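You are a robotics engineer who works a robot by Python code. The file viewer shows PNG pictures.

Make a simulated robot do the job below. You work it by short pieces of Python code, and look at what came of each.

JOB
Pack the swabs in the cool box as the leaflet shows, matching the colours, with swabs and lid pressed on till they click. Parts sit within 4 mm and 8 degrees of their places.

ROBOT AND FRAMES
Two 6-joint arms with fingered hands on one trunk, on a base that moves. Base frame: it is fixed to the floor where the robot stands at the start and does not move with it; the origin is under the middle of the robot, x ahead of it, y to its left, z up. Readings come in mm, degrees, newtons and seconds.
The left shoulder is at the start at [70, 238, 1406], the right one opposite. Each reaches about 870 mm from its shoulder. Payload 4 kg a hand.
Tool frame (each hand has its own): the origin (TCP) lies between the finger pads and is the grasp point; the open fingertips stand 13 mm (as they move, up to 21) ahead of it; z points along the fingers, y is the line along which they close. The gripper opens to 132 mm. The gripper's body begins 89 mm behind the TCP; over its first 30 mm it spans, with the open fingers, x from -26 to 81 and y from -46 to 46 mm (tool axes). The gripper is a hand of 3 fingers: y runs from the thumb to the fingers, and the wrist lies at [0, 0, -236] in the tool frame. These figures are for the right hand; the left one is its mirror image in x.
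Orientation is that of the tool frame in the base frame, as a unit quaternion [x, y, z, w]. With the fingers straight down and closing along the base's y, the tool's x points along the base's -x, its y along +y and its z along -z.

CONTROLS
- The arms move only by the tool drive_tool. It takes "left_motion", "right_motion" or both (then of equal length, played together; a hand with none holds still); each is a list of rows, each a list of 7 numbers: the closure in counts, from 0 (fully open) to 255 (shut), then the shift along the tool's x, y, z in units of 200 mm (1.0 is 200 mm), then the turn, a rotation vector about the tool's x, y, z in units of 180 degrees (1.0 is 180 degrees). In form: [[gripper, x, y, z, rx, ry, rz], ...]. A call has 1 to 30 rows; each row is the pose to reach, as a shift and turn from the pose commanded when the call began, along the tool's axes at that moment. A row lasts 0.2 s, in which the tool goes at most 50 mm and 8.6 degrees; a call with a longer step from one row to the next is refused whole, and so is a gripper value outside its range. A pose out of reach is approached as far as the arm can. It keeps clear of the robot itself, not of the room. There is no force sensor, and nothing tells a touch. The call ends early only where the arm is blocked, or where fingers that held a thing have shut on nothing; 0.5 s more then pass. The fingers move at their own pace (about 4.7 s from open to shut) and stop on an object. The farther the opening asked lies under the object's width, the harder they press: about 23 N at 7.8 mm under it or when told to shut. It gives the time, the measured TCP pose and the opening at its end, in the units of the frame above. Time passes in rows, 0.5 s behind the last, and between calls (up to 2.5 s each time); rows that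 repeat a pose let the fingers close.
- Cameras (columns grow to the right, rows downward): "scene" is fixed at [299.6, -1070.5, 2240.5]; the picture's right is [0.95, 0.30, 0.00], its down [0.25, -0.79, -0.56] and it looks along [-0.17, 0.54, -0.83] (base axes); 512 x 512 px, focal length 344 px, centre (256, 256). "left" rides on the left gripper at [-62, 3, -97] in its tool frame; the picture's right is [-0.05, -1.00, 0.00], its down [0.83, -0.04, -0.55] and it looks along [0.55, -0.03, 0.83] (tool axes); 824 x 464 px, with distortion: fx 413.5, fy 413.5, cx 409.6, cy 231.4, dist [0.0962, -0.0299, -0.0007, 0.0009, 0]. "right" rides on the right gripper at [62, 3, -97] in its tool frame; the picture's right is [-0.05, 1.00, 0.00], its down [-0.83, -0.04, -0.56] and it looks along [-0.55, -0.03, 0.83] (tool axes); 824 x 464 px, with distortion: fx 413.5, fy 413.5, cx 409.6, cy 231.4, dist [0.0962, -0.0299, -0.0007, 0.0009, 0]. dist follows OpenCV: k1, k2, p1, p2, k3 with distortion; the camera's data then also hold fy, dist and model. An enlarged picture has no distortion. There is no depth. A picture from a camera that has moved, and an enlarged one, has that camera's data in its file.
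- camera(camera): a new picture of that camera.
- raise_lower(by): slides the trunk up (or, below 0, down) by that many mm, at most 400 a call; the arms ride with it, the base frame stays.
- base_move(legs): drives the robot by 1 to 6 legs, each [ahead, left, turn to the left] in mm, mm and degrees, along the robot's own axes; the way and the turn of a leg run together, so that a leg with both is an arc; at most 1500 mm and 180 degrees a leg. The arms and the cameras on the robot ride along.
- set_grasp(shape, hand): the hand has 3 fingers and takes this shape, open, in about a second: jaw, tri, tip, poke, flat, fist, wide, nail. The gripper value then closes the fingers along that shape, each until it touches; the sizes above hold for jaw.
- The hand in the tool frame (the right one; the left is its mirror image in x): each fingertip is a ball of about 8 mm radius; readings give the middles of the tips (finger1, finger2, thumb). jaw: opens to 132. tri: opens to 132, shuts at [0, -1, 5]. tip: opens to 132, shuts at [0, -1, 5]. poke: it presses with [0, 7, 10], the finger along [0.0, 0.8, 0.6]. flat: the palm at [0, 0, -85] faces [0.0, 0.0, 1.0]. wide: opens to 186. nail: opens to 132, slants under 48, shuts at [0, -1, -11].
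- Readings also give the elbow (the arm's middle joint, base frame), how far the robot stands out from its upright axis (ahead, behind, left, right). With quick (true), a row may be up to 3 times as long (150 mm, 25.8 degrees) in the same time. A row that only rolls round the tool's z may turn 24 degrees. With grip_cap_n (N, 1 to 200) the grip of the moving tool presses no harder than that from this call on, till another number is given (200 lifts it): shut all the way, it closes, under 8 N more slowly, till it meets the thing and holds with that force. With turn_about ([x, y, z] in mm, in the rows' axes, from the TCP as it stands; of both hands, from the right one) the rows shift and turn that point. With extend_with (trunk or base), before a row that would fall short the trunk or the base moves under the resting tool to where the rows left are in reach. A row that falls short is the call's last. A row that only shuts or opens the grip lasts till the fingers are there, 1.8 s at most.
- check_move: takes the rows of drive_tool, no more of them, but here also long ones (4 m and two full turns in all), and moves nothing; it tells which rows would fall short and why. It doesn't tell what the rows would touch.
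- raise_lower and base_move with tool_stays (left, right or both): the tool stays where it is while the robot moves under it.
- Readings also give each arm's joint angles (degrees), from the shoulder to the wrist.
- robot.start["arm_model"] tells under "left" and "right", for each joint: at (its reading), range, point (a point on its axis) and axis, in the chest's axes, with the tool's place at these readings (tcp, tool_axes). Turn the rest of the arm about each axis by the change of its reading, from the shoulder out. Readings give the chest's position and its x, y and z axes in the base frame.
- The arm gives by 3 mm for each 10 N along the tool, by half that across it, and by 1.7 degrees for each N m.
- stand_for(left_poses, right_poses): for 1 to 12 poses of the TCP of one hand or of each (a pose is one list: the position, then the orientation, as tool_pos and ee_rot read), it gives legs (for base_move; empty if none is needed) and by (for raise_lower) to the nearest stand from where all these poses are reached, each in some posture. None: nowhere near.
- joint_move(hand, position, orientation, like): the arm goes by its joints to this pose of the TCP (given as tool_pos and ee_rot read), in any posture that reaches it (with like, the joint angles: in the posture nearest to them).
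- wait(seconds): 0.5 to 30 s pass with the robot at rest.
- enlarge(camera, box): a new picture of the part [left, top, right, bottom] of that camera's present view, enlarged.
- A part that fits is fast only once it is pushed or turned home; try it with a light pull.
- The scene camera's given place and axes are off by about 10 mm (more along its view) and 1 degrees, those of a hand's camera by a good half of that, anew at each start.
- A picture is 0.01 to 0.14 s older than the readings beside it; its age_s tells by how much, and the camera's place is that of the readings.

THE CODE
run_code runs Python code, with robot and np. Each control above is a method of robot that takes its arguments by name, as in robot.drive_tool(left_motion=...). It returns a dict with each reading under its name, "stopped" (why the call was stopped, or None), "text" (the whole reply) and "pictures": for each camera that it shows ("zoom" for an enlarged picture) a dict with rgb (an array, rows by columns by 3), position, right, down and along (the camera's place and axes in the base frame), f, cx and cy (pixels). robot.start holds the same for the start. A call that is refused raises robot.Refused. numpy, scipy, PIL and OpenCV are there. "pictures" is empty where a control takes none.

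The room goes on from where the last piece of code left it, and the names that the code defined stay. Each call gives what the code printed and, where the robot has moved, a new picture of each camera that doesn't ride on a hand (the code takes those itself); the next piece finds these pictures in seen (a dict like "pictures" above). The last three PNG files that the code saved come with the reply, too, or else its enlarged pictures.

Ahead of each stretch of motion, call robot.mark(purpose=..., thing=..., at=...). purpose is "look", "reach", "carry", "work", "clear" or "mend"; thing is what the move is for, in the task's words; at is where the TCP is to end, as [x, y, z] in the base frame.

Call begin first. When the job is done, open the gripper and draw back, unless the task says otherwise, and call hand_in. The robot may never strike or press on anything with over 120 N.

Request:
begin()

```text
The code runs in /workdir/runs/start0.
time_s: 0.0
left_tool_pos: [641.1, -8.7, 1298.5]
left_ee_rot: [0.0, 1.0, 0.0, -0.004]
left_width: 132.0
left_shape: jaw
left_fingertips: [[-12.1, 74.2, 5.5], [12.7, 74.0, 5.1], [1.2, -75.1, 4.5]]
left_joint angles: [88.2, -23.4, 0.0, 27.4, -0.8, -115.8, 113.1]
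left_elbow: [365.3, 113.3, 1426.5]
right_tool_pos: [388.2, -434.0, 1087.0]
right_ee_rot: [0.001, 1.0, 0.0, -0.002]
right_width: 131.9
right_shape: jaw
right_fingertips: [[11.8, 74.0, 5.4], [-12.5, 73.7, 5.5], [-0.4, -74.6, 3.7]]
right_joint angles: [-6.6, 77.5, 0.0, 117.8, 75.8, -89.9, -62.9]
right_elbow: [91.9, -549.4, 1335.4]
trunk travel left (down, up): [-851.0, 89.0]
robot x, y, heading: [1.4, -0.3, 0.2]
stands out: [729.0, 235.0, 308.0, 626.0]
chest position: [3.3, -2.8, 1404.3]
chest axes: [[1.0, 0.0, -0.0027], [0.0, 1.0, 0.0017], [0.0027, -0.0017, 1.0]]
at 0 s; pictures: scene
```

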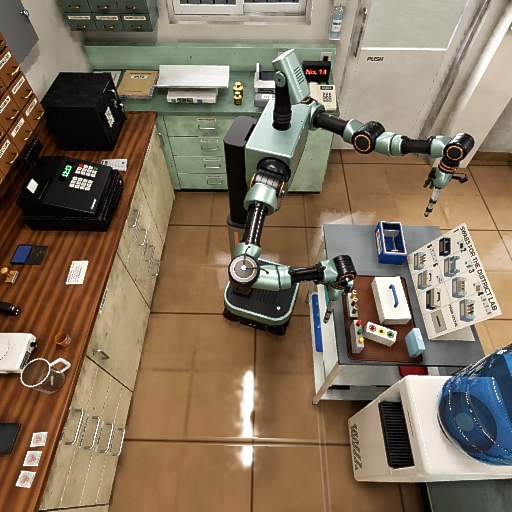

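```python
from PIL import Image
def save(p,n):
    Image.fromarray(p['rgb']).save(n)
r=robot.enlarge(camera='scene',box=[400,215,510,345]); save(r['pictures']['zoom'],'leaf.png'); print(r['text']); Z1=r['pictures']['zoom']
r=robot.enlarge(camera='scene',box=[330,265,440,375]); save(r['pictures']['zoom'],'tray.png'); Z2=r['pictures']['zoom']
r=robot.enlarge(camera='scene',box=[350,200,435,285]); save(r['pictures']['zoom'],'box.png'); Z3=r['pictures']['zoom']
print({k:v for k,v in Z3.items() if k!='rgb'}, Z3['rgb'].shape)
print(robot.start.keys()); print(robot.start['arm_model'])
```

```text
3.94 times; it has an f, cx and cy of its own
{'position': array([  299.6, -1070.5,  2240.5]), 'right': array([0.953, 0.303, 0.   ]), 'down': array([ 0.2503, -0.7874, -0.5634]), 'along': array([-0.1707,  0.5369, -0.8262]), 'f': 2075.1, 'cx': -566.2, 'cy': 337.3, 'age_s': 0.027} (512, 512, 3)
dict_keys(['stopped', 'text', 'time_s', 'left_tool_pos', 'left_ee_rot', 'left_width', 'left_shape', 'left_fingertips', 'left_joint angles', 'left_elbow', 'right_tool_pos', 'right_ee_rot', 'right_width', 'right_shape', 'right_fingertips', 'right_joint angles', 'right_elbow', 'trunk travel left (down, up)', 'robot x, y, heading', 'stands out', 'chest position', 'chest axes', 'pictures', 'arm_model'])
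{'left': {'at': [88.22, -23.42, 0.0, 27.38, -0.78, -115.85, 113.08], 'range': [[-66.0, 170.0], [-23.0, 147.0], [0.0, 0.0], [2.0, 144.0], [-164.0, 164.0], [-115.0, 115.0], [-172.0, 172.0]], 'point': [[66.1, 170.3, 0.3], [66.1, 240.1, 0.2], [154.3, 201.8, -2.2], [361.0, 112.7, 22.0], [456.4, 71.6, 39.2], [633.9, -3.9, 133.0], [634.0, -4.0, 78.0]], 'axis': [[0.0, -1.0, 0.0017], [0.0284, 0.0017, 0.9996], [0.0, 0.0, 0.0], [-0.3973, -0.9176, 0.0128], [-0.8275, 0.3521, -0.4372], [-0.3918, -0.92, 0.0006], [-0.001, 0.0011, 1.0]], 'slides': [False, False, False, False, False, False, False], 'tcp': [634.2, -4.1, -103.3], 'tool_axes': [[-1.0, -0.0002, -0.001], [-0.0002, 1.0, -0.0011], [0.001, -0.0011, -1.0]]}, 'right': {'at': [-6.61, 77.49, 0.0, 117.84, 75.82, -89.88, -62.88], 'range': [[-66.0, 170.0], [-23.0, 147.0], [0.0, 0.0], [2.0, 144.0], [-164.0, 164.0], [-115.0, 115.0], [-172.0, 172.0]], 'point': [[66.1, -165.5, 0.9], [66.1, -235.3, 1.0], [63.8, -329.2, -19.5], [88.1, -548.3, -70.8], [191.2, -528.2, -78.0], [382.1, -430.4, -77.9], [382.3, -430.5, -132.9]], 'axis': [[0.0, -1.0, 0.0017], [-0.9937, 0.0002, 0.1123], [0.0, 0.0, 0.0], [0.1097, -0.2149, 0.9705], [0.89, 0.4559, 0.0004], [0.4559, -0.89, 0.0038], [0.0039, -0.0023, -1.0]], 'slides': [False, False, False, False, False, False, False], 'tcp': [383.0, -430.9, -314.2], 'tool_axes': [[-1.0, -0.0002, -0.0039], [-0.0002, 1.0, -0.0023], [0.0039, -0.0023, -1.0]]}}
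at 0 s; pictures: leaf.png, tray.png, box.png
```

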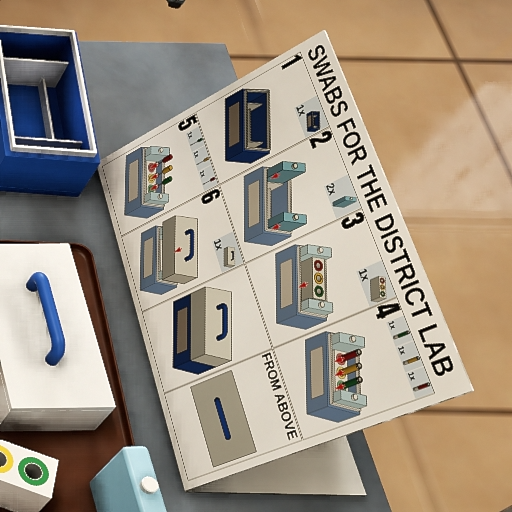

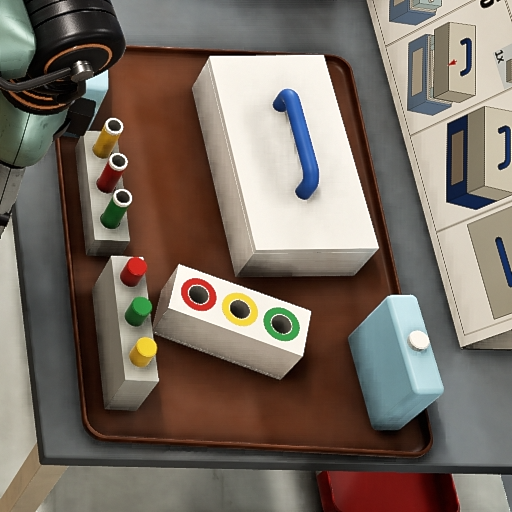

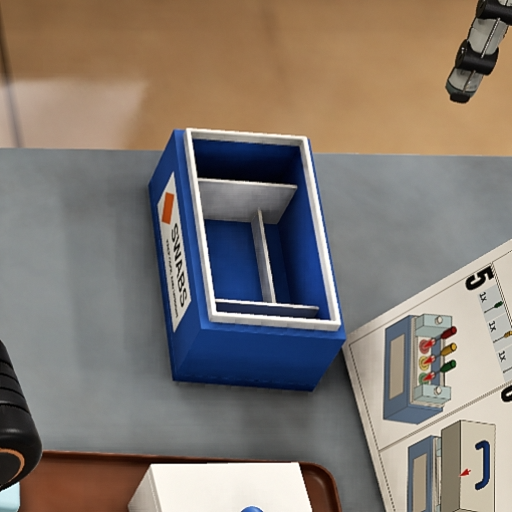

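```python
import cv2
ims=[]
for b in ([438,222,478,262],[445,245,495,295],[455,275,505,325],[410,235,460,285]):
    p=robot.enlarge(camera='scene',box=b)['pictures']['zoom']
    ims.append(np.array(Image.fromarray(p['rgb']).rotate(70,resample=Image.BICUBIC)))
Image.fromarray(np.vstack([np.hstack(ims[:2]),np.hstack(ims[2:])])).save('a.png')
L0=robot.camera(camera='left')['pictures']['left']; save(L0,'l.png')
R0=robot.camera(camera='right')['pictures']['right']; save(R0,'r.png')
for p in (L0,R0): print({k:v for k,v in p.items() if k!='rgb'})
```

```text
{'position': array([ 705.2,   -6.4, 1396.2]), 'right': array([ 0.0502, -0.9987, -0.0053]), 'down': array([-0.8278, -0.0445,  0.5593]), 'along': array([-0.5587, -0.0237, -0.829 ]), 'f': 413.5, 'cx': 409.6, 'cy': 231.4, 'fy': 413.5, 'dist': array([ 0.0962, -0.0299, -0.0007,  0.0009,  0.    ]), 'model': 'radial', 'age_s': 0.021}
{'position': array([ 327.6, -432.3, 1185.3]), 'right': array([5.240e-02, 9.987e-01, 8.000e-04]), 'down': array([ 0.8318, -0.0442,  0.5534]), 'along': array([ 0.5527, -0.0283, -0.8329]), 'f': 413.5, 'cx': 409.6, 'cy': 231.4, 'fy': 413.5, 'dist': array([ 0.0962, -0.0299, -0.0007,  0.0009,  0.    ]), 'model': 'radial', 'age_s': 0.027}
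at 0 s; pictures: a.png, l.png, r.png
```

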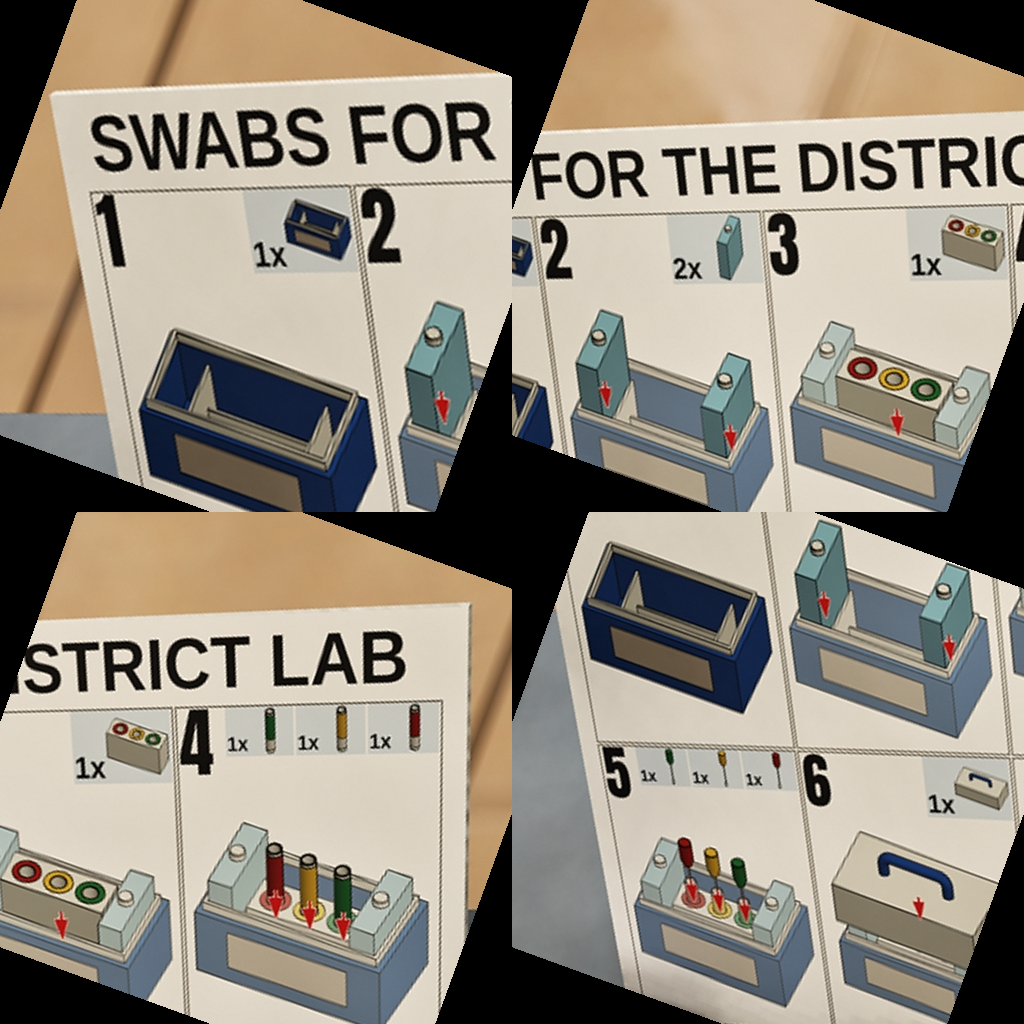

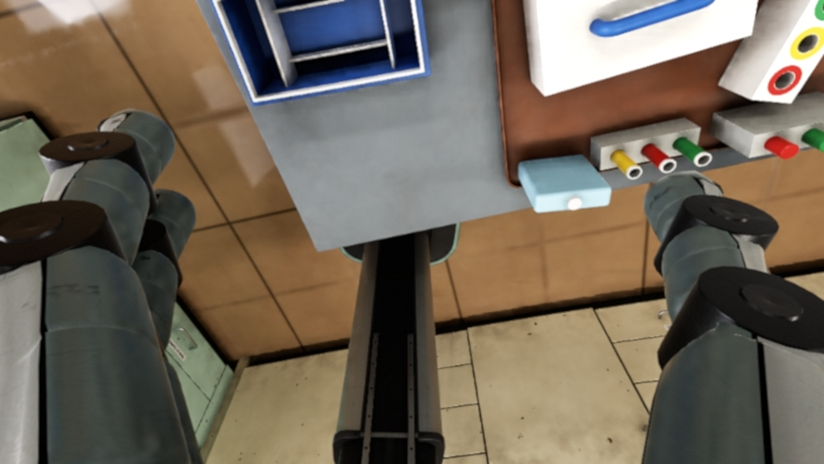

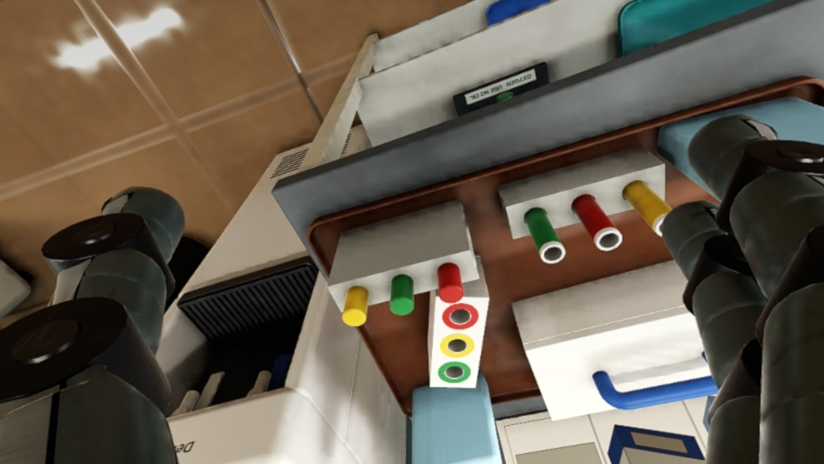

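```python
from scipy.spatial.transform import Rotation as Rot
def ray(p,u,v):
    if p.get('dist') is not None:
        K=np.array([[p['f'],0,p['cx']],[0,p.get('fy',p['f']),p['cy']],[0,0,1]])
        x,y=cv2.undistortPoints(np.array([[[u,v]]],float),K,np.array(p['dist']))[0,0]
    else:
        x=(u-p['cx'])/p['f']; y=(v-p['cy'])/p.get('fy',p['f'])
    d=x*np.array(p['right'])+y*np.array(p['down'])+np.array(p['along'])
    return np.array(p['position'],float),d/np.linalg.norm(d)
def atz(p,u,v,z):
    o,d=ray(p,u,v); return o+d*(z-o[2])/d[2]
def tri(*obs):
    A=np.zeros((3,3));b=np.zeros(3);rs=[ray(*o) for o in obs]
    for o,d in rs:
        M=np.eye(3)-np.outer(d,d);A+=M;b+=M@o
    X=np.linalg.solve(A,b)
    return X.round(1),[round(float(np.linalg.norm(np.cross(X-o,d))),1) for o,d in rs]
def proj(p,X):
    X=np.atleast_2d(np.array(X,float))-np.array(p['position'])
    c=np.stack([X@p['right'],X@p['down'],X@p['along']],1)
    x=c[:,0]/c[:,2];y=c[:,1]/c[:,2]
    if p.get('dist') is not None:
        k1,k2,p1,p2,k3=p['dist'];r2=x*x+y*y;s=1+k1*r2+k2*r2*r2+k3*r2**3
        x,y=x*s+2*p1*x*y+p2*(r2+2*x*x),y*s+p1*(r2+2*y*y)+2*p2*x*y
    return np.stack([x*p['f']+p['cx'],y*p.get('fy',p['f'])+p['cy']],1)
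def zoom(cam,box,n=None):
    p=robot.enlarge(camera=cam,box=box)['pictures']['zoom']
    if n: save(p,n)
    return p
np.set_printoptions(suppress=True,precision=2)
LZ1=zoom('left',[200,0,440,135],'a.png')
LZ2=zoom('left',[500,60,824,242],'b.png')
RZ1=zoom('right',[300,130,700,400],'c.png')
print(LZ1['rgb'].shape,RZ1['rgb'].shape,{k:v for k,v in RZ1.items() if k!='rgb'})
```

```text
(460, 824, 3) (460, 824, 3) {'position': array([ 327.6, -432.3, 1185.3]), 'right': array([0.05, 1.  , 0.  ]), 'down': array([ 0.83, -0.04,  0.55]), 'along': array([ 0.55, -0.03, -0.83]), 'f': 715.2, 'cx': 264.6, 'cy': 173.4, 'age_s': 0.027}
at 0 s; pictures: a.png, b.png, c.png
```

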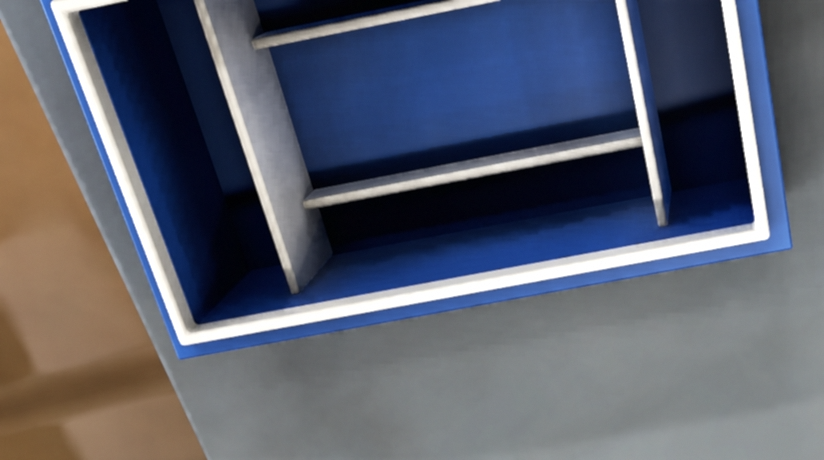

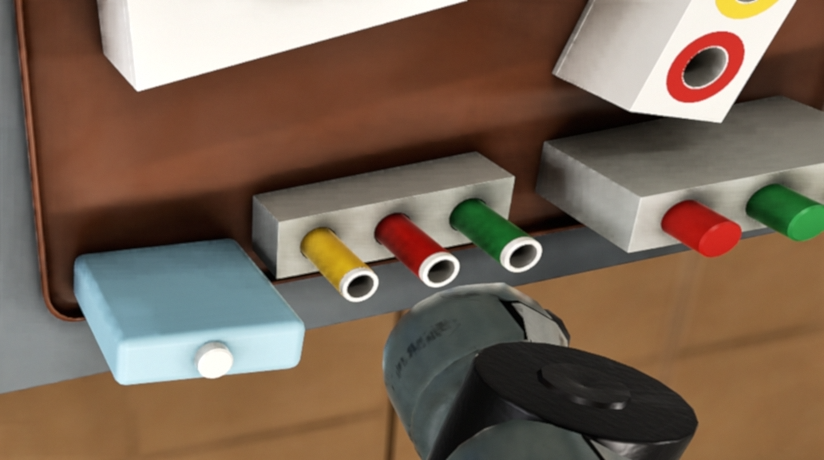

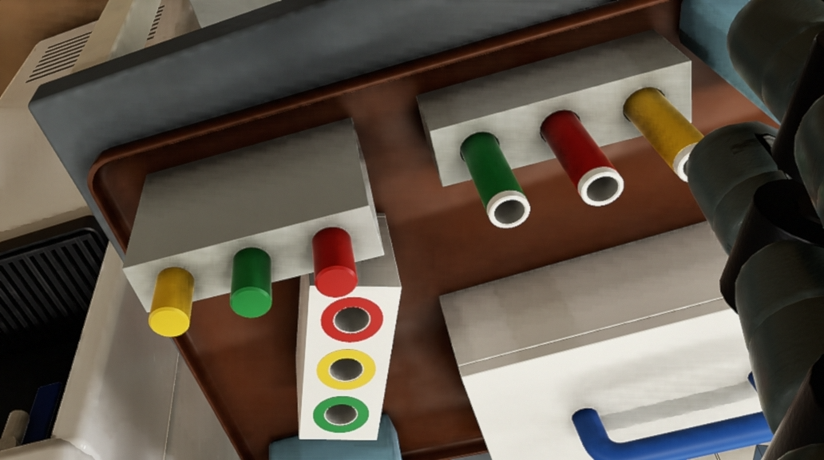

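```python
def up(p,n,s=2):
    im=Image.fromarray(p['rgb']); im.resize((im.width*s,im.height*s),Image.BICUBIC).save(n)
S1=zoom('scene',[340,280,420,360]); up(S1,'a.png')
S2=zoom('scene',[365,210,425,270]); up(S2,'b.png')
S3=zoom('scene',[362,270,447,365]); up(S3,'c.png')
```

```text
at 0 s; pictures: a.png, b.png, c.png
```

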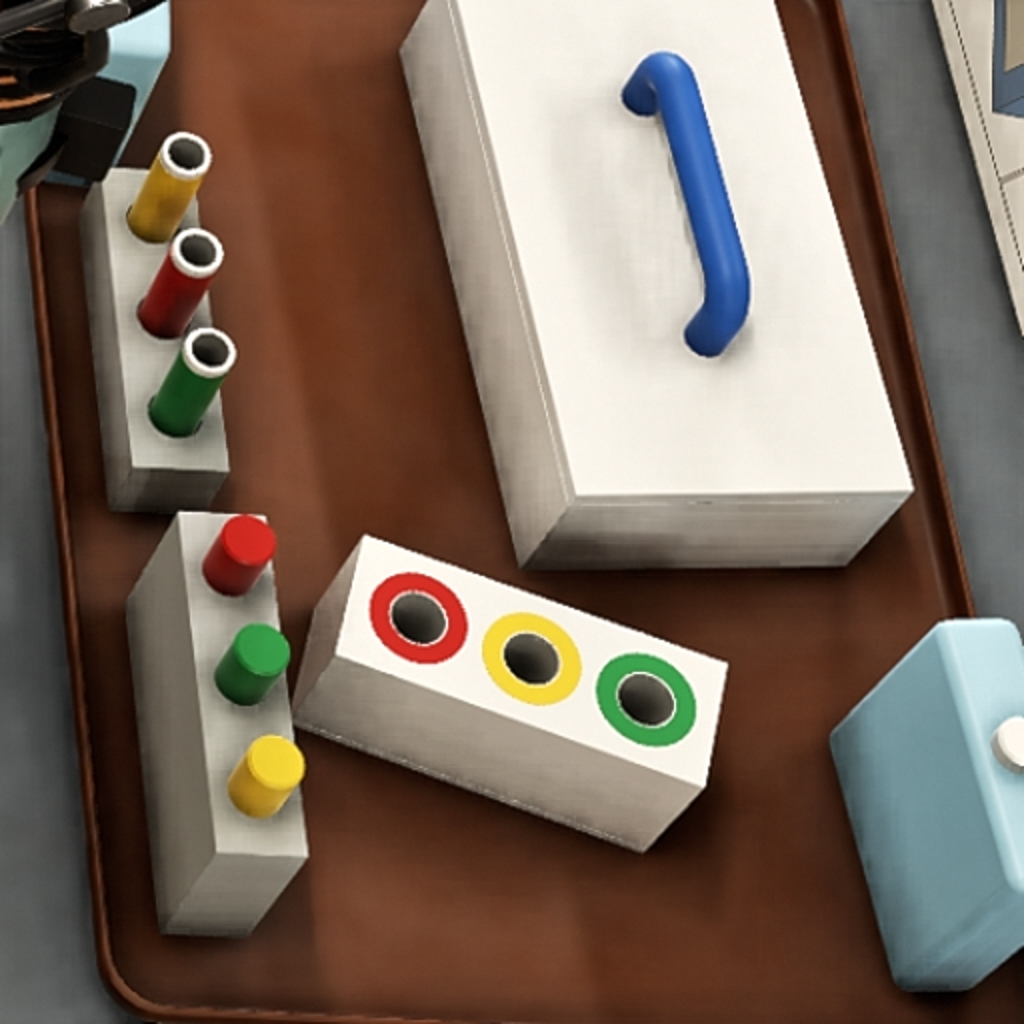

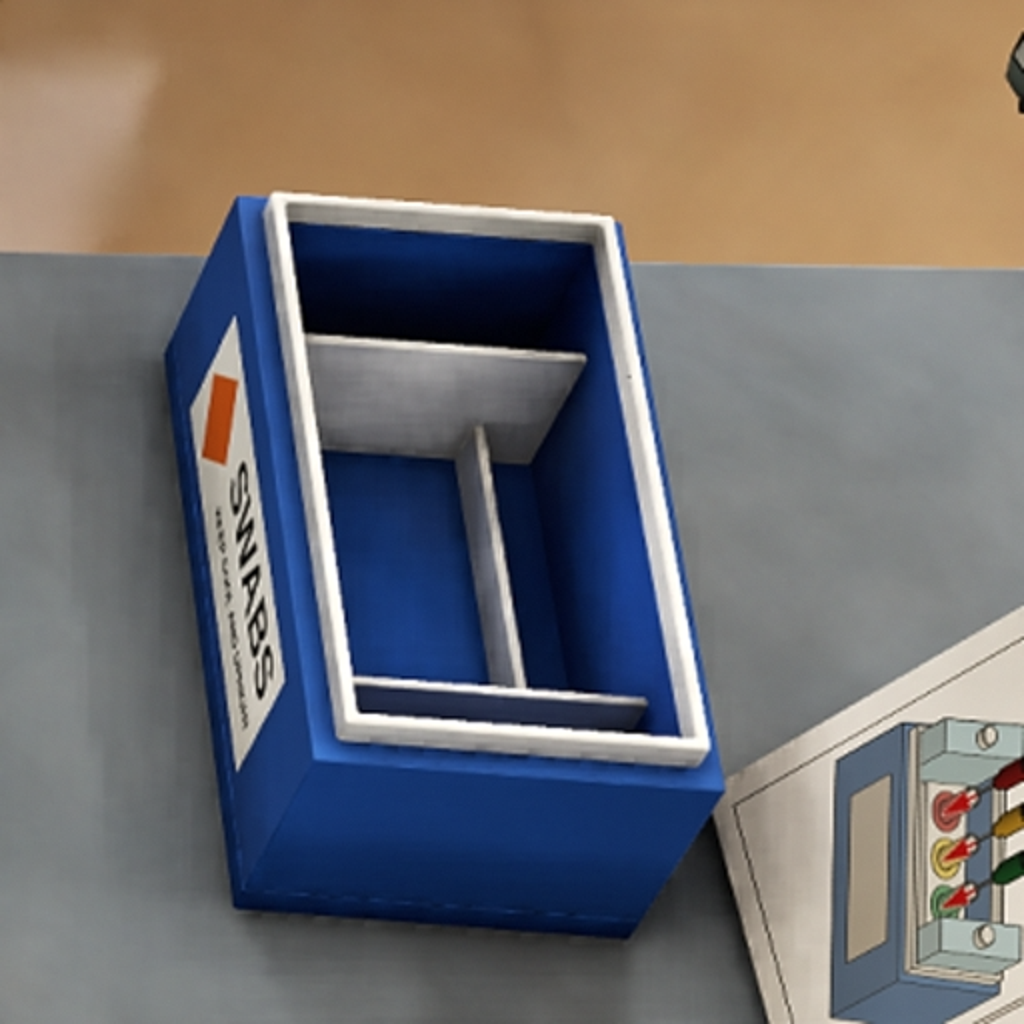

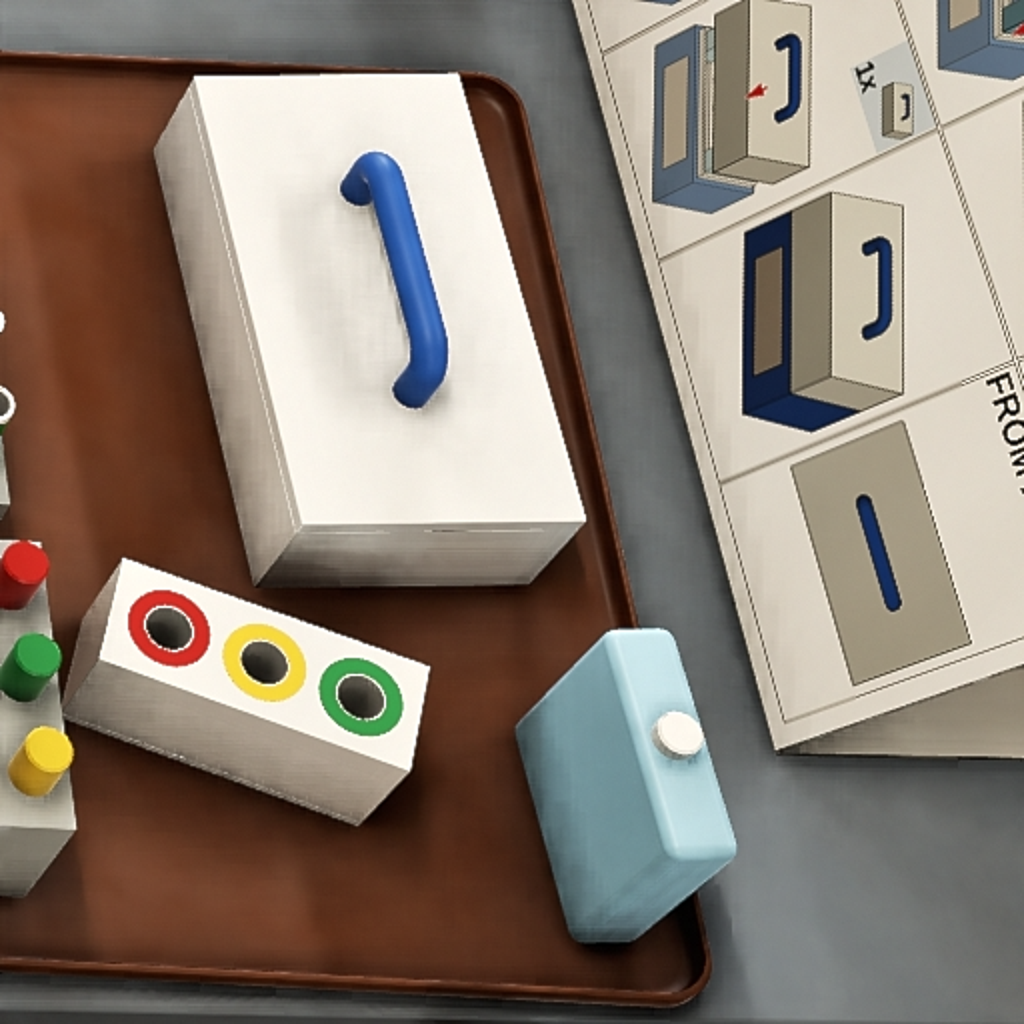

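```python
def h(p,u,v): return (p,(u+.5)/2-.5,(v+.5)/2-.5)
P={
'tg':[h(S1,209,351),(LZ2,521,254),(RZ1,508,210)],
'tr':[h(S1,197,251),(LZ2,439,270),(RZ1,601,187)],
'ty':[h(S1,186,153),(LZ2,359,286)],
'cr':[h(S1,249,539),(LZ2,719,239),(RZ1,336,281)],
'cg':[h(S1,262,648),(LZ2,805,223),(RZ1,251,302)],
'cy':[h(S1,276,761),(RZ1,170,321)],
'rr':[h(S1,418,617),(LZ2,705,67),(RZ1,351,319)],
'ry':[h(S1,531,658),(RZ1,346,369)],
'rg':[h(S1,646,699),(RZ1,341,414)],
'rk1':[h(S1,365,535),(LZ2,633,111),(RZ1,401,287)],
'rk2':[h(S1,335,655),(LZ2,721,122),(RZ1,309,286)],
'rk3':[h(S1,705,786),(RZ1,301,438)],
'rk4':[h(S1,728,663),(RZ1,377,440)],
'th1':[h(S1,228,471),(LZ2,514,176),(RZ1,443,186)],
'th2':[h(S1,133,468),(RZ1,430,130)],
'sh1':[h(S1,179,512),(LZ2,627,253),(RZ1,375,205)],
'sh2':[h(S1,216,852),(RZ1,123,267)],
'shb':[h(S1,162,934),(RZ1,148,174)],
'lid1':[h(S1,577,496),(RZ1,463,377),(L0,752,35)],
'lidb':[h(S1,520,568),(RZ1,440,296)],
'lid2':[h(S3,192,75),(LZ2,138,90)],
'b1':[h(S2,272,194),(LZ1,184,344)],
'b2':[h(S2,345,724),(LZ1,768,238)],
'b3':[h(S2,612,217),(LZ1,53,3)],
'bs1':[h(S2,238,197),(LZ1,180,358)],
'bs2':[h(S2,315,759),(LZ1,791,247)],
}
for k,v in P.items():
    print(k,*tri(*v), (tri(*v[1:]) if len(v)==3 else ''))
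```

```text
tg [ 510.9 -344.1  942.7] [6.1, 6.1, 4.8] (array([ 514.8, -342.1,  944.4]), [4.1, 4.1])
tr [ 501.1 -309.1  943.5] [5.7, 6.5, 5.7] (array([ 504.6, -306.8,  945.6]), [4.9, 4.9])
ty [ 491.3 -277.8  940.9] [4.6, 4.6] 
cr [ 530.1 -415.5  959.9] [6.5, 5.2, 3.3] (array([ 534.5, -414.3,  960.5]), [2.1, 2.1])
cg [ 539.4 -450.4  959.5] [6.8, 4.6, 3.2] (array([ 544. , -449.8,  959.7]), [0.6, 0.6])
cy [ 542.7 -486.1  966.2] [3.6, 3.6] 
rr [ 592.5 -404.5  919.8] [7.1, 5.3, 3.7] (array([ 597. , -403. ,  920.9]), [2.0, 2.0])
ry [ 621.5 -408.5  926.9] [4.7, 4.7] 
rg [ 657.  -411.2  927.5] [5.0, 5.0] 
rk1 [ 572.3 -381.3  920.3] [6.7, 5.6, 4.3] (array([ 576.3, -379.4,  921.9]), [3.1, 3.1])
rk2 [ 569.3 -425.2  918.9] [7.1, 5.0, 3.6] (array([ 573.7, -423.9,  919.9]), [1.7, 1.7])
rk3 [ 677.4 -433.9  926.9] [5.2, 5.2] 
rk4 [ 680.1 -391.2  928.1] [5.3, 5.3] 
th1 [ 531.1 -359.2  894.4] [6.3, 6.0, 4.5] (array([ 534.8, -357.4,  896.2]), [3.9, 3.9])
th2 [ 496.8 -366.8  895.6] [3.7, 3.7] 
sh1 [ 511.4 -398.7  934.5] [6.2, 5.8, 4.9] (array([ 515. , -396.7,  936.4]), [3.9, 3.9])
sh2 [ 534.4 -508.8  939.7] [3.4, 3.4] 
shb [ 535.9 -508.   862.4] [3.2, 3.2] 
lid1 [ 635.2 -346.4  923.3] [7.5, 5.6, 5.2] (array([ 639.1, -343.2,  926.3]), [2.8, 2.8])
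lidb [ 629.  -347.1  867.3] [5.1, 5.1] 
lid2 [ 569.9 -160.6  917.9] [4.9, 4.9] 
b1 [554.5 160.2 934.3] [1.6, 1.6] 
b2 [595.1 -23.4 934.3] [3.0, 3.0] 
b3 [649.4 182.7 932.9] [1.7, 1.7] 
bs1 [547.  165.4 924.6] [1.3, 1.3] 
bs2 [590.6 -31.  925.9] [3.2, 3.2]
at 0 s; pictures: none, as the robot has not moved
```

```python
S0=robot.start['pictures']['scene']
r=robot.camera(camera='right'); print(r.keys()); print(r['text']); print(r['pictures']['right']['position'])
print('trolley corner L',tri((L0,317,250),(S0,324,225)))
print('trolley corner R',tri((R0,273,188),(Z2,40,462)))
print('base',[atz(S0,u,v,z) for u,v,z in [(284,334,30),(224,318,30),(290,318,250),(298,283,250)]])
print('packA top',[atz(LZ2,u,v,958) for u,v in [(117,345),(120,384),(298,366),(302,322)]],atz(LZ2,215,361,964))
print('packB top',[atz(*h(S3,u,v),958) for u,v in [(608,631),(668,629),(738,855),(666,860)]],atz(*h(S3,679,734),964))
print('packB bot',[atz(*h(S3,u,v),858) for u,v in [(516,730),(575,942),(635,940)]])
def quat(yaw):
    a=np.radians(yaw); x=np.array([np.cos(a),np.sin(a),0]); z=np.array([0,0,-1.]); return Rot.from_matrix(np.stack([x,np.cross(z,x),z],1)).as_quat()
def pose(p,yaw): return [float(v) for v in list(p)+list(quat(yaw))]
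poses=[pose([480,-205,950],97),pose([750,-490,950],107),pose([750,-490,1080],107),pose([607,150,950],192),pose([607,150,1080],192),pose([622,-408,915],176),pose([622,80,915],102),pose([545,-486,950],102)]
print(robot.stand_for(right_poses=poses)['text'])
zoom('scene',[205,240,345,380],'a.png');zoom('scene',[395,125,495,225],'b.png');zoom('scene',[295,245,380,330],'c.png')
```

```text
dict_keys(['stopped', 'text', 'taken', 'pictures'])
taken
[ 327.6 -432.3 1185.3]
trolley corner L (array([290.5, 128.3, 847.8]), [0.1, 0.1])
trolley corner R (array([ 492.8, -566. ,  849. ]), [4.4, 4.4])
base [array([ 214.84, -182.26,   30.  ]), array([-210.79, -195.81,   30.  ]), array([ 231.79, -158.3 ,  250.  ]), array([219.79, 100.74, 250.  ])]
packA top [array([ 467.55, -166.7 ,  958.  ]), array([ 446.43, -172.8 ,  958.  ]), array([ 460.83, -254.83,  958.  ]), array([ 484.11, -249.31,  958.  ])] [ 464.78 -211.99  964.  ]
packB top [array([ 730.27, -378.75,  958.  ]), array([ 751.14, -371.31,  958.  ]), array([ 778.82, -451.11,  958.  ]), array([ 754.7 , -460.67,  958.  ])] [ 754.73 -414.52  964.  ]
packB bot [array([ 732.19, -377.54,  858.  ]), array([ 759.18, -455.95,  858.  ]), array([ 780.6 , -448.34,  858.  ])]
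legs: None
by: None
at 0 s; pictures: scene, a.png, b.png, c.png
```

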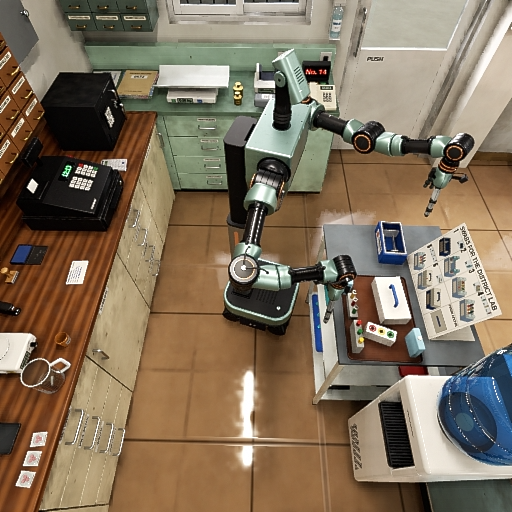

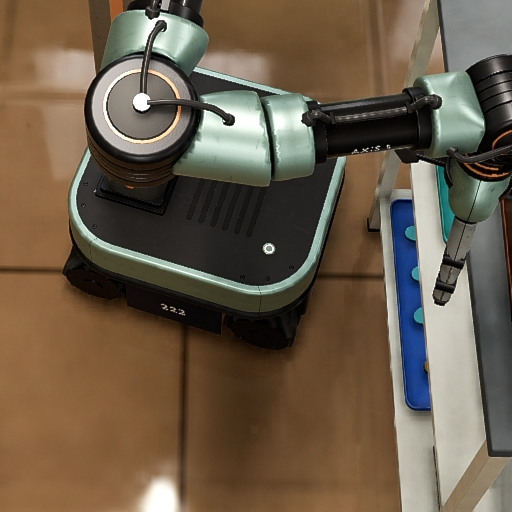

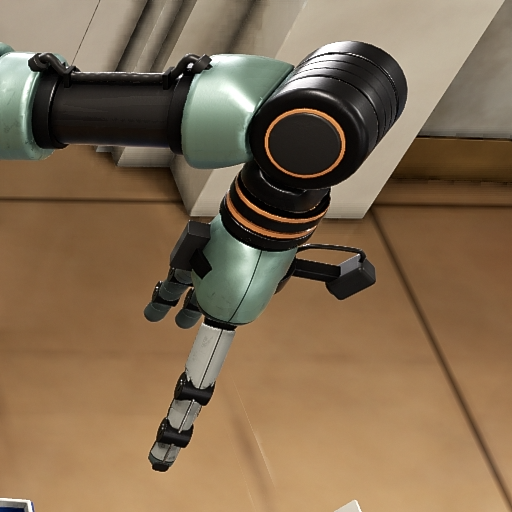

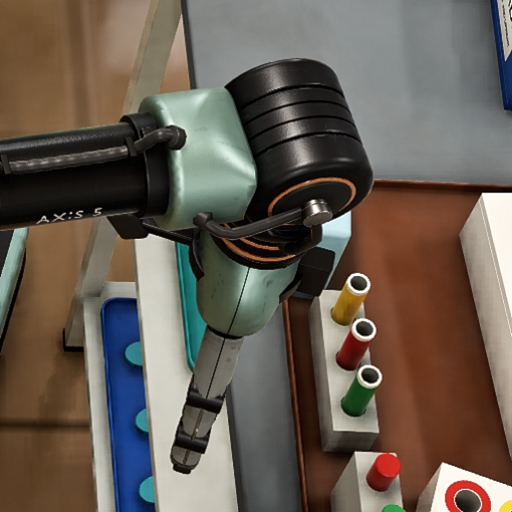

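```python
from scipy.optimize import least_squares
AM=robot.start['arm_model']
def fk(side,q,full=False):
    m=AM[side]; T=np.eye(4); pts=[]
    for i in range(7):
        a=np.array(m['axis'][i]);p=np.array(m['point'][i])
        pts.append(T[:3,:3]@p+T[:3,3])
        if np.linalg.norm(a)<.5: continue
        R=Rot.from_rotvec(a/np.linalg.norm(a)*np.radians(q[i]-m['at'][i])).as_matrix()
        Ti=np.eye(4);Ti[:3,:3]=R;Ti[:3,3]=p-R@p;T=T@Ti
    P=T[:3,:3]@np.array(m['tcp'])+T[:3,3]; R=T[:3,:3]@np.array(m['tool_axes']).T
    return (P,R,pts) if full else (P,R)
IDX=[0,1,3,4,5,6]
def ik(side,P,R,st,q0):
    Rb=Rot.from_euler('z',st[2],degrees=True).as_matrix(); o=np.array([st[0],st[1],1404.3+st[3]])+Rb@np.array([3.3,-2.8,0])
    Pc=Rb.T@(np.array(P)-o);Rc=Rb.T@R
    def f(x):
        q=np.zeros(7);q[IDX]=x;p,r=fk(side,q);return np.r_[p-Pc,200*Rot.from_matrix(r.T@Rc).as_rotvec()]
    rg=np.array(AM[side]['range'])[IDX]
    s=least_squares(f,np.clip(np.array(q0)[IDX],rg[:,0]+1,rg[:,1]-1),bounds=(rg[:,0],rg[:,1]))
    q=np.zeros(7);q[IDX]=s.x;return q.round(1),round(float(np.linalg.norm(s.fun)),1)
W=np.array([[465,-212,945],[465,-212,1070],[755,-415,945],[755,-415,1080],[607,150,945],[607,150,1060],[638,7,945],[638,7,1060],[622,-408,910],[622,80,905],[622,80,1040],[492,-278,935],[492,-278,1040],[545,-486,950],[545,-486,1060]],float)+[0,0,236]
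def marg(st,W=W):
    a=np.radians(st[2]);Rb=np.array([[np.cos(a),-np.sin(a),0],[np.sin(a),np.cos(a),0],[0,0,1]])
    sh=np.array([st[0],st[1],1405+st[3]])+Rb@[70,-238,0]
    v=(W-sh)@Rb;d=np.linalg.norm(v,axis=1);al=d*d/644+5
    s=-v[:,1]/al
    return d,s
n=np.array([.96,.281]);res=[]
for hd in range(0,46,3):
    a=np.radians(hd-16.3);sup=165*abs(np.cos(a))+140*abs(np.sin(a))+70
    for gap in (35,50,65,80):
        for t in range(-200,101,20):
            c=n*(314-sup-gap)+t*np.array([-n[1],n[0]])
            for by in range(-240,41,20):
                d,s=marg([c[0],c[1],hd,by])
                m=min((639-d.max())/30,(d.min()-250)/40,(s.min()+.39)/.08,(1-s.max())/.1)
                res.append((round(m,2),gap,c.round(0),hd,by,d.max().round(),d.min().round(),s.min().round(2),s.max().round(2)))
for g in (35,50,65,80):
    for r_ in sorted([x for x in res if x[1]==g],key=lambda x:-x[0])[:4]:print(r_)
print('leaflet',atz(S0,407,258,850),atz(S0,431,340,850),atz(S0,474,341,850),[ (atz(S0,465,222,z),atz(S0,501,314,z)) for z in (1050,1100)])
print('cooler',[atz(S0,u,v,z) for u,v,z in [(350,412,0),(356,480,0),(405,377,950),(419,480,950),(452,377,950),(490,400,1200),(505,390,1380)]])
```

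```text
(np.float64(-0.4), 35, array([34., 31.]), 15, -160, np.float64(641.0), np.float64(310.0), np.float64(-0.42), np.float64(1.03))
(np.float64(-0.41), 35, array([34., 31.]), 15, -180, np.float64(643.0), np.float64(307.0), np.float64(-0.42), np.float64(1.04))
(np.float64(-0.43), 35, array([34., 31.]), 15, -140, np.float64(642.0), np.float64(307.0), np.float64(-0.42), np.float64(1.04))
(np.float64(-0.44), 35, array([34., 31.]), 15, -200, np.float64(646.0), np.float64(305.0), np.float64(-0.42), np.float64(1.04))
(np.float64(-0.45), 50, array([19., 26.]), 15, -160, np.float64(652.0), np.float64(324.0), np.float64(-0.4), np.float64(1.0))
(np.float64(-0.5), 50, array([19., 26.]), 15, -140, np.float64(654.0), np.float64(320.0), np.float64(-0.4), np.float64(1.01))
(np.float64(-0.5), 50, array([ 35., -31.]), 18, 20, np.float64(654.0), np.float64(314.0), np.float64(-0.42), np.float64(1.03))
(np.float64(-0.51), 50, array([25.,  7.]), 15, -160, np.float64(641.0), np.float64(317.0), np.float64(-0.43), np.float64(1.01))
(np.float64(-0.41), 65, array([10.,  3.]), 18, -160, np.float64(646.0), np.float64(321.0), np.float64(-0.37), np.float64(1.04))
(np.float64(-0.43), 65, array([ 21., -36.]), 18, -20, np.float64(652.0), np.float64(315.0), np.float64(-0.41), np.float64(1.04))
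(np.float64(-0.45), 65, array([10.,  3.]), 18, -180, np.float64(648.0), np.float64(319.0), np.float64(-0.37), np.float64(1.05))
(np.float64(-0.46), 65, array([10.,  3.]), 15, -160, np.float64(653.0), np.float64(331.0), np.float64(-0.41), np.float64(0.97))
(np.float64(-0.19), 80, array([  6., -40.]), 18, -160, np.float64(636.0), np.float64(326.0), np.float64(-0.4), np.float64(1.02))
(np.float64(-0.24), 80, array([  6., -40.]), 18, -180, np.float64(638.0), np.float64(323.0), np.float64(-0.4), np.float64(1.02))
(np.float64(-0.26), 80, array([  1., -21.]), 18, -160, np.float64(647.0), np.float64(330.0), np.float64(-0.38), np.float64(1.01))
(np.float64(-0.27), 80, array([  6., -40.]), 18, -140, np.float64(637.0), np.float64(323.0), np.float64(-0.4), np.float64(1.03))
leaflet [716.13  44.52 850.  ] [ 839.94 -350.66  850.  ] [1011.43 -300.69  850.  ] [(array([ 890.93,  163.01, 1050.  ]), array([1009.45, -269.36, 1050.  ])), (array([ 866.09,  111.2 , 1100.  ]), array([ 979.64, -303.01, 1100.  ]))]
cooler [array([ 719.55, -525.53,    0.  ]), array([ 804.39, -858.44,    0.  ]), array([ 714.69, -577.29,  950.  ]), array([ 778.95, -888.39,  950.  ]), array([ 878.53, -525.2 ,  950.  ]), array([ 869.24, -665.18, 1200.  ]), array([ 806.24, -700.38, 1380.  ])]
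at 0 s; pictures: none, as the robot has not moved
```

```python
def WW(l): return np.array(l,float)+[0,0,236]
pA=[[465,-212,945],[465,-212,1060]];pB=[[755,-415,945],[755,-415,1080]];sF=[[606,150,940],[606,150,1050]];sN=[[638,10,940],[638,10,1050]]
ph2=[[622,-408,910],[622,-408,1030],[622,80,905],[614,115,935],[614,115,1050],[630,45,1050],[492,-278,935],[492,-278,1030],[511,-344,935],[511,-344,1030],[530,-415,950],[530,-415,1050],[545,-486,950],[545,-486,1050],[655,-237,950],[655,-237,1070],[622,80,1080]]
def best(Wl,k=3,gaps=(35,55,80,110)):
    W=WW(Wl);res=[]
    for hd in range(-9,46,2):
        a=np.radians(hd-16.3);sup=165*abs(np.cos(a))+140*abs(np.sin(a))+70
        for gap in gaps:
            for t in range(-200,201,15):
                c=n*(314-sup-gap)+t*np.array([-n[1],n[0]])
                for by in range(-240,81,20):
                    d,s=marg([c[0],c[1],hd,by],W)
                    m=min((639-d.max())/30,(d.min()-250)/40,(s.min()+.39)/.08,(1-s.max())/.1)
                    res.append(np.array([m,gap,*c,hd,by,d.max(),d.min(),s.min(),s.max()]))
    for g in gaps:
        for r_ in sorted([x for x in res if x[1]==g],key=lambda x:-x[0])[:k]:print(r_)
for nm,l in [('ph2',ph2),('A-F',pA+sF),('B-N',pB+sN),('A-N',pA+sN),('B-F',pB+sF),('ph2+B-N',ph2+pB+sN),('ph2+A-F',ph2+pA+sF)]:
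    print(nm);best(l,1)
```

```text
ph2
[   1.11   35.     -5.87  118.14    9.   -200.    605.72  428.97   -0.28
    0.85]
[   1.28   55.    -12.58   84.91   11.   -180.    592.83  417.71   -0.29
    0.86]
[   1.37   80.    -28.1    64.73   13.   -160.    595.65  418.51   -0.26
    0.86]
[   1.09  110.    -52.44   57.61   15.   -200.    606.32  434.63   -0.21
    0.86]
A-F
[   1.98   35.    -22.73  175.74    9.   -160.    563.    418.1    -0.23
    0.8 ]
[   1.97   55.    -33.66  156.91   11.   -160.    571.37  415.4    -0.22
    0.8 ]
[   1.87   80.    -53.39  151.13   13.   -180.    582.26  425.29   -0.17
    0.81]
[   1.56  110.    -67.92  115.61   17.   -180.    592.32  416.63   -0.13
    0.84]
B-N
[   2.5    35.     50.43  -84.25   25.   -160.    564.05  509.59   -0.18
    0.72]
[   2.67   55.     36.71 -135.17   29.   -160.    556.43  532.96   -0.16
    0.73]
[   2.55   80.     14.87 -172.83   33.   -160.    562.17  556.13   -0.11
    0.74]
[   2.01  110.    -17.37 -197.9    39.   -160.    577.66  571.77    0.02
    0.8 ]
A-N
[   2.9    35.      2.56   89.34    9.   -180.    551.9   366.99   -0.13
    0.62]
[   2.69   55.     -4.1    71.76   13.   -160.    547.15  357.53   -0.07
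    0.71]
[   2.7    80.    -23.64   66.04   15.   -180.    558.08  368.12   -0.03
    0.73]
[   2.35  110.    -42.65  -33.33   25.   -180.    568.56  346.51    0.02
    0.72]
B-F
[   1.55   35.     31.58  -58.5    31.   -160.    577.14  544.92   -0.26
    0.85]
[   1.68   55.     16.6   -78.52   31.   -180.    587.89  570.17   -0.26
    0.81]
[   1.48   80.     -7.33 -116.79   37.   -160.    590.19  586.4    -0.15
    0.85]
[   1.12  110.    -38.13 -141.44   43.   -160.    603.93  601.37   -0.02
    0.89]
ph2+B-N
[ -0.22  35.    54.35 -51.84  19.    60.   645.58 355.8   -0.4    1.02]
[  -0.1    55.     21.44    1.06   15.   -160.    641.88  348.55   -0.38
    1.  ]
[  -0.02   80.      7.24  -34.36   17.   -160.    639.33  350.77   -0.37
    1.  ]
[  -0.    110.    -13.54 -102.98   21.   -160.    636.56  356.21   -0.34
    1.  ]
ph2+A-F
[   0.91   35.     -6.03  133.73   11.   -180.    611.29  380.86   -0.29
    0.91]
[   0.91   55.    -21.01  113.71   11.   -200.    611.81  387.29   -0.3
    0.86]
[   1.17   80.    -32.32   79.13   13.   -180.    602.75  385.5    -0.3
    0.86]
[   0.94  110.    -51.06   58.01   17.   -160.    604.31  388.07   -0.24
    0.91]
at 0 s; pictures: none, as the robot has not moved
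```

```python
def marg(st,W):
    a=np.radians(st[2]);Rb=np.array([[np.cos(a),-np.sin(a),0],[np.sin(a),np.cos(a),0],[0,0,1]])
    sh=np.array([st[0],st[1],1405+st[3]])+Rb@[70,-238,0]
    v=(W-sh)@Rb;d=np.linalg.norm(v,axis=1)
    L1,L2=322.,317.
    ce=np.clip((d*d-L1*L1-L2*L2)/(2*L1*L2),-1,1);e=np.arccos(ce);al=L1+L2*ce;pe=L2*np.sin(e)
    s=-v[:,1]/al;c=np.sqrt(1-np.clip(s,-1,1)**2)
    q1=np.arctan2(v[:,0],-v[:,2])-np.arctan2(pe,al*c)
    e2=e+np.radians(5.4)
    fz=-np.cos(e2)*c*np.cos(q1)+np.sin(e2)*np.sin(q1)
    return d,s,90+np.degrees(np.arcsin(fz))
print(marg([0,0,0,0],WW([[388,-434,1087]])))
def best(Wl,k=1,gaps=(35,55,80,110)):
    W=WW(Wl);res=[]
    for hd in range(-9,46,2):
        a=np.radians(hd-16.3);sup=165*abs(np.cos(a))+140*abs(np.sin(a))+70
        for gap in gaps:
            for t in range(-200,201,15):
                c=n*(314-sup-gap)+t*np.array([-n[1],n[0]])
                for by in range(-200,81,20):
                    d,s,w=marg([c[0],c[1],hd,by],W)
                    m=min((639-d.max())/30,(d.min()-250)/40,(s.min()+.39)/.08,(1-s.max())/.1,(115-w.max())/6)
                    res.append(np.array([m,gap,*c,hd,by,d.max(),d.min(),s.min(),s.max(),w.max()]))
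    for g in gaps:
        for r_ in sorted([x for x in res if x[1]==g],key=lambda x:-x[0])[:k]:print(r_)
for nm,l in [('ph2',ph2),('A-F',pA+sF),('B-N',pB+sN),('ph2+B-N',ph2+pB+sN),('ph2+A-F',ph2+pA+sF),('all',ph2+pA+sF+pB+sN)]:
    print(nm);best(l,1)
```

```text
(array([382.44]), array([0.84]), array([108.86]))
ph2
[  0.72  35.    27.99  49.88  15.    60.   616.05 406.41  -0.3    0.92
 110.68]
[  0.54  55.     8.79  44.26  15.    40.   622.84 411.78  -0.29   0.9
 110.88]
[  0.46  80.   -18.36  36.32  19.    20.   622.76 415.09  -0.2    0.95
 112.25]
[  0.28 110.   -51.48  26.62  21.   -20.   629.   424.31  -0.15   0.95
 113.32]
A-F
[  1.36  35.    16.72  93.49  17.    60.   598.34 368.    -0.25   0.86
 106.08]
[  1.19  55.    -6.69 102.27  17.    40.   603.37 382.12  -0.21   0.87
 107.08]
[  0.99  80.   -30.69  95.24  17.     0.   609.26 388.46  -0.2    0.84
 108.92]
[  0.78 110.   -72.45 114.29  19.   -40.   615.08 418.58  -0.09   0.89
 110.3 ]
B-N
[   1.5    35.     56.94 -176.15   37.     80.    594.11  534.55   -0.08
    0.83  105.65]
[   1.3    55.     37.74 -181.77   37.     60.    599.85  545.82   -0.06
    0.81  106.47]
[   1.15   80.     11.74 -205.01   43.     40.    599.36  551.61    0.06
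    0.88  108.11]
[   0.94  110.    -17.06 -213.44   43.      0.    608.06  570.58    0.08
    0.85  109.35]
ph2+B-N
[ -0.22  35.    54.35 -51.84  19.    60.   645.58 355.8   -0.4    1.02
 114.8 ]
[ -0.37  55.    39.36 -71.86  19.    40.   645.52 357.09  -0.4    1.
 117.2 ]
[ -0.51  80.    11.14 -95.75  23.    20.   651.86 360.53  -0.33   1.04
 118.08]
[  -0.77  110.    -25.26 -106.41   27.      0.    662.23  373.76   -0.23
    1.07  117.55]
ph2+A-F
[  0.59  35.    29.37  50.29  17.    80.   621.31 358.09  -0.32   0.94
 109.14]
[  0.47  55.    14.38  30.27  17.    40.   621.54 349.41  -0.34   0.95
 111.95]
[  0.41  80.   -18.36  36.32  19.    20.   626.79 366.26  -0.26   0.95
 112.25]
[  0.26 110.   -55.69  41.02  21.   -20.   631.3  384.69  -0.18   0.95
 113.24]
all
[ -0.48  35.    50.03 -53.1   21.    80.   653.34 327.19  -0.4    1.02
 115.62]
[ -0.64  55.    26.71 -59.93  23.    60.   658.2  330.18  -0.35   1.04
 117.6 ]
[ -0.85  80.    -0.68 -83.58  27.    40.   659.6  334.77  -0.28   1.08
 119.01]
[  -1.1   110.    -31.99 -108.38   31.     20.    671.68  345.87   -0.2
    1.11  119.7 ]
at 0 s; pictures: none, as the robot has not moved
```

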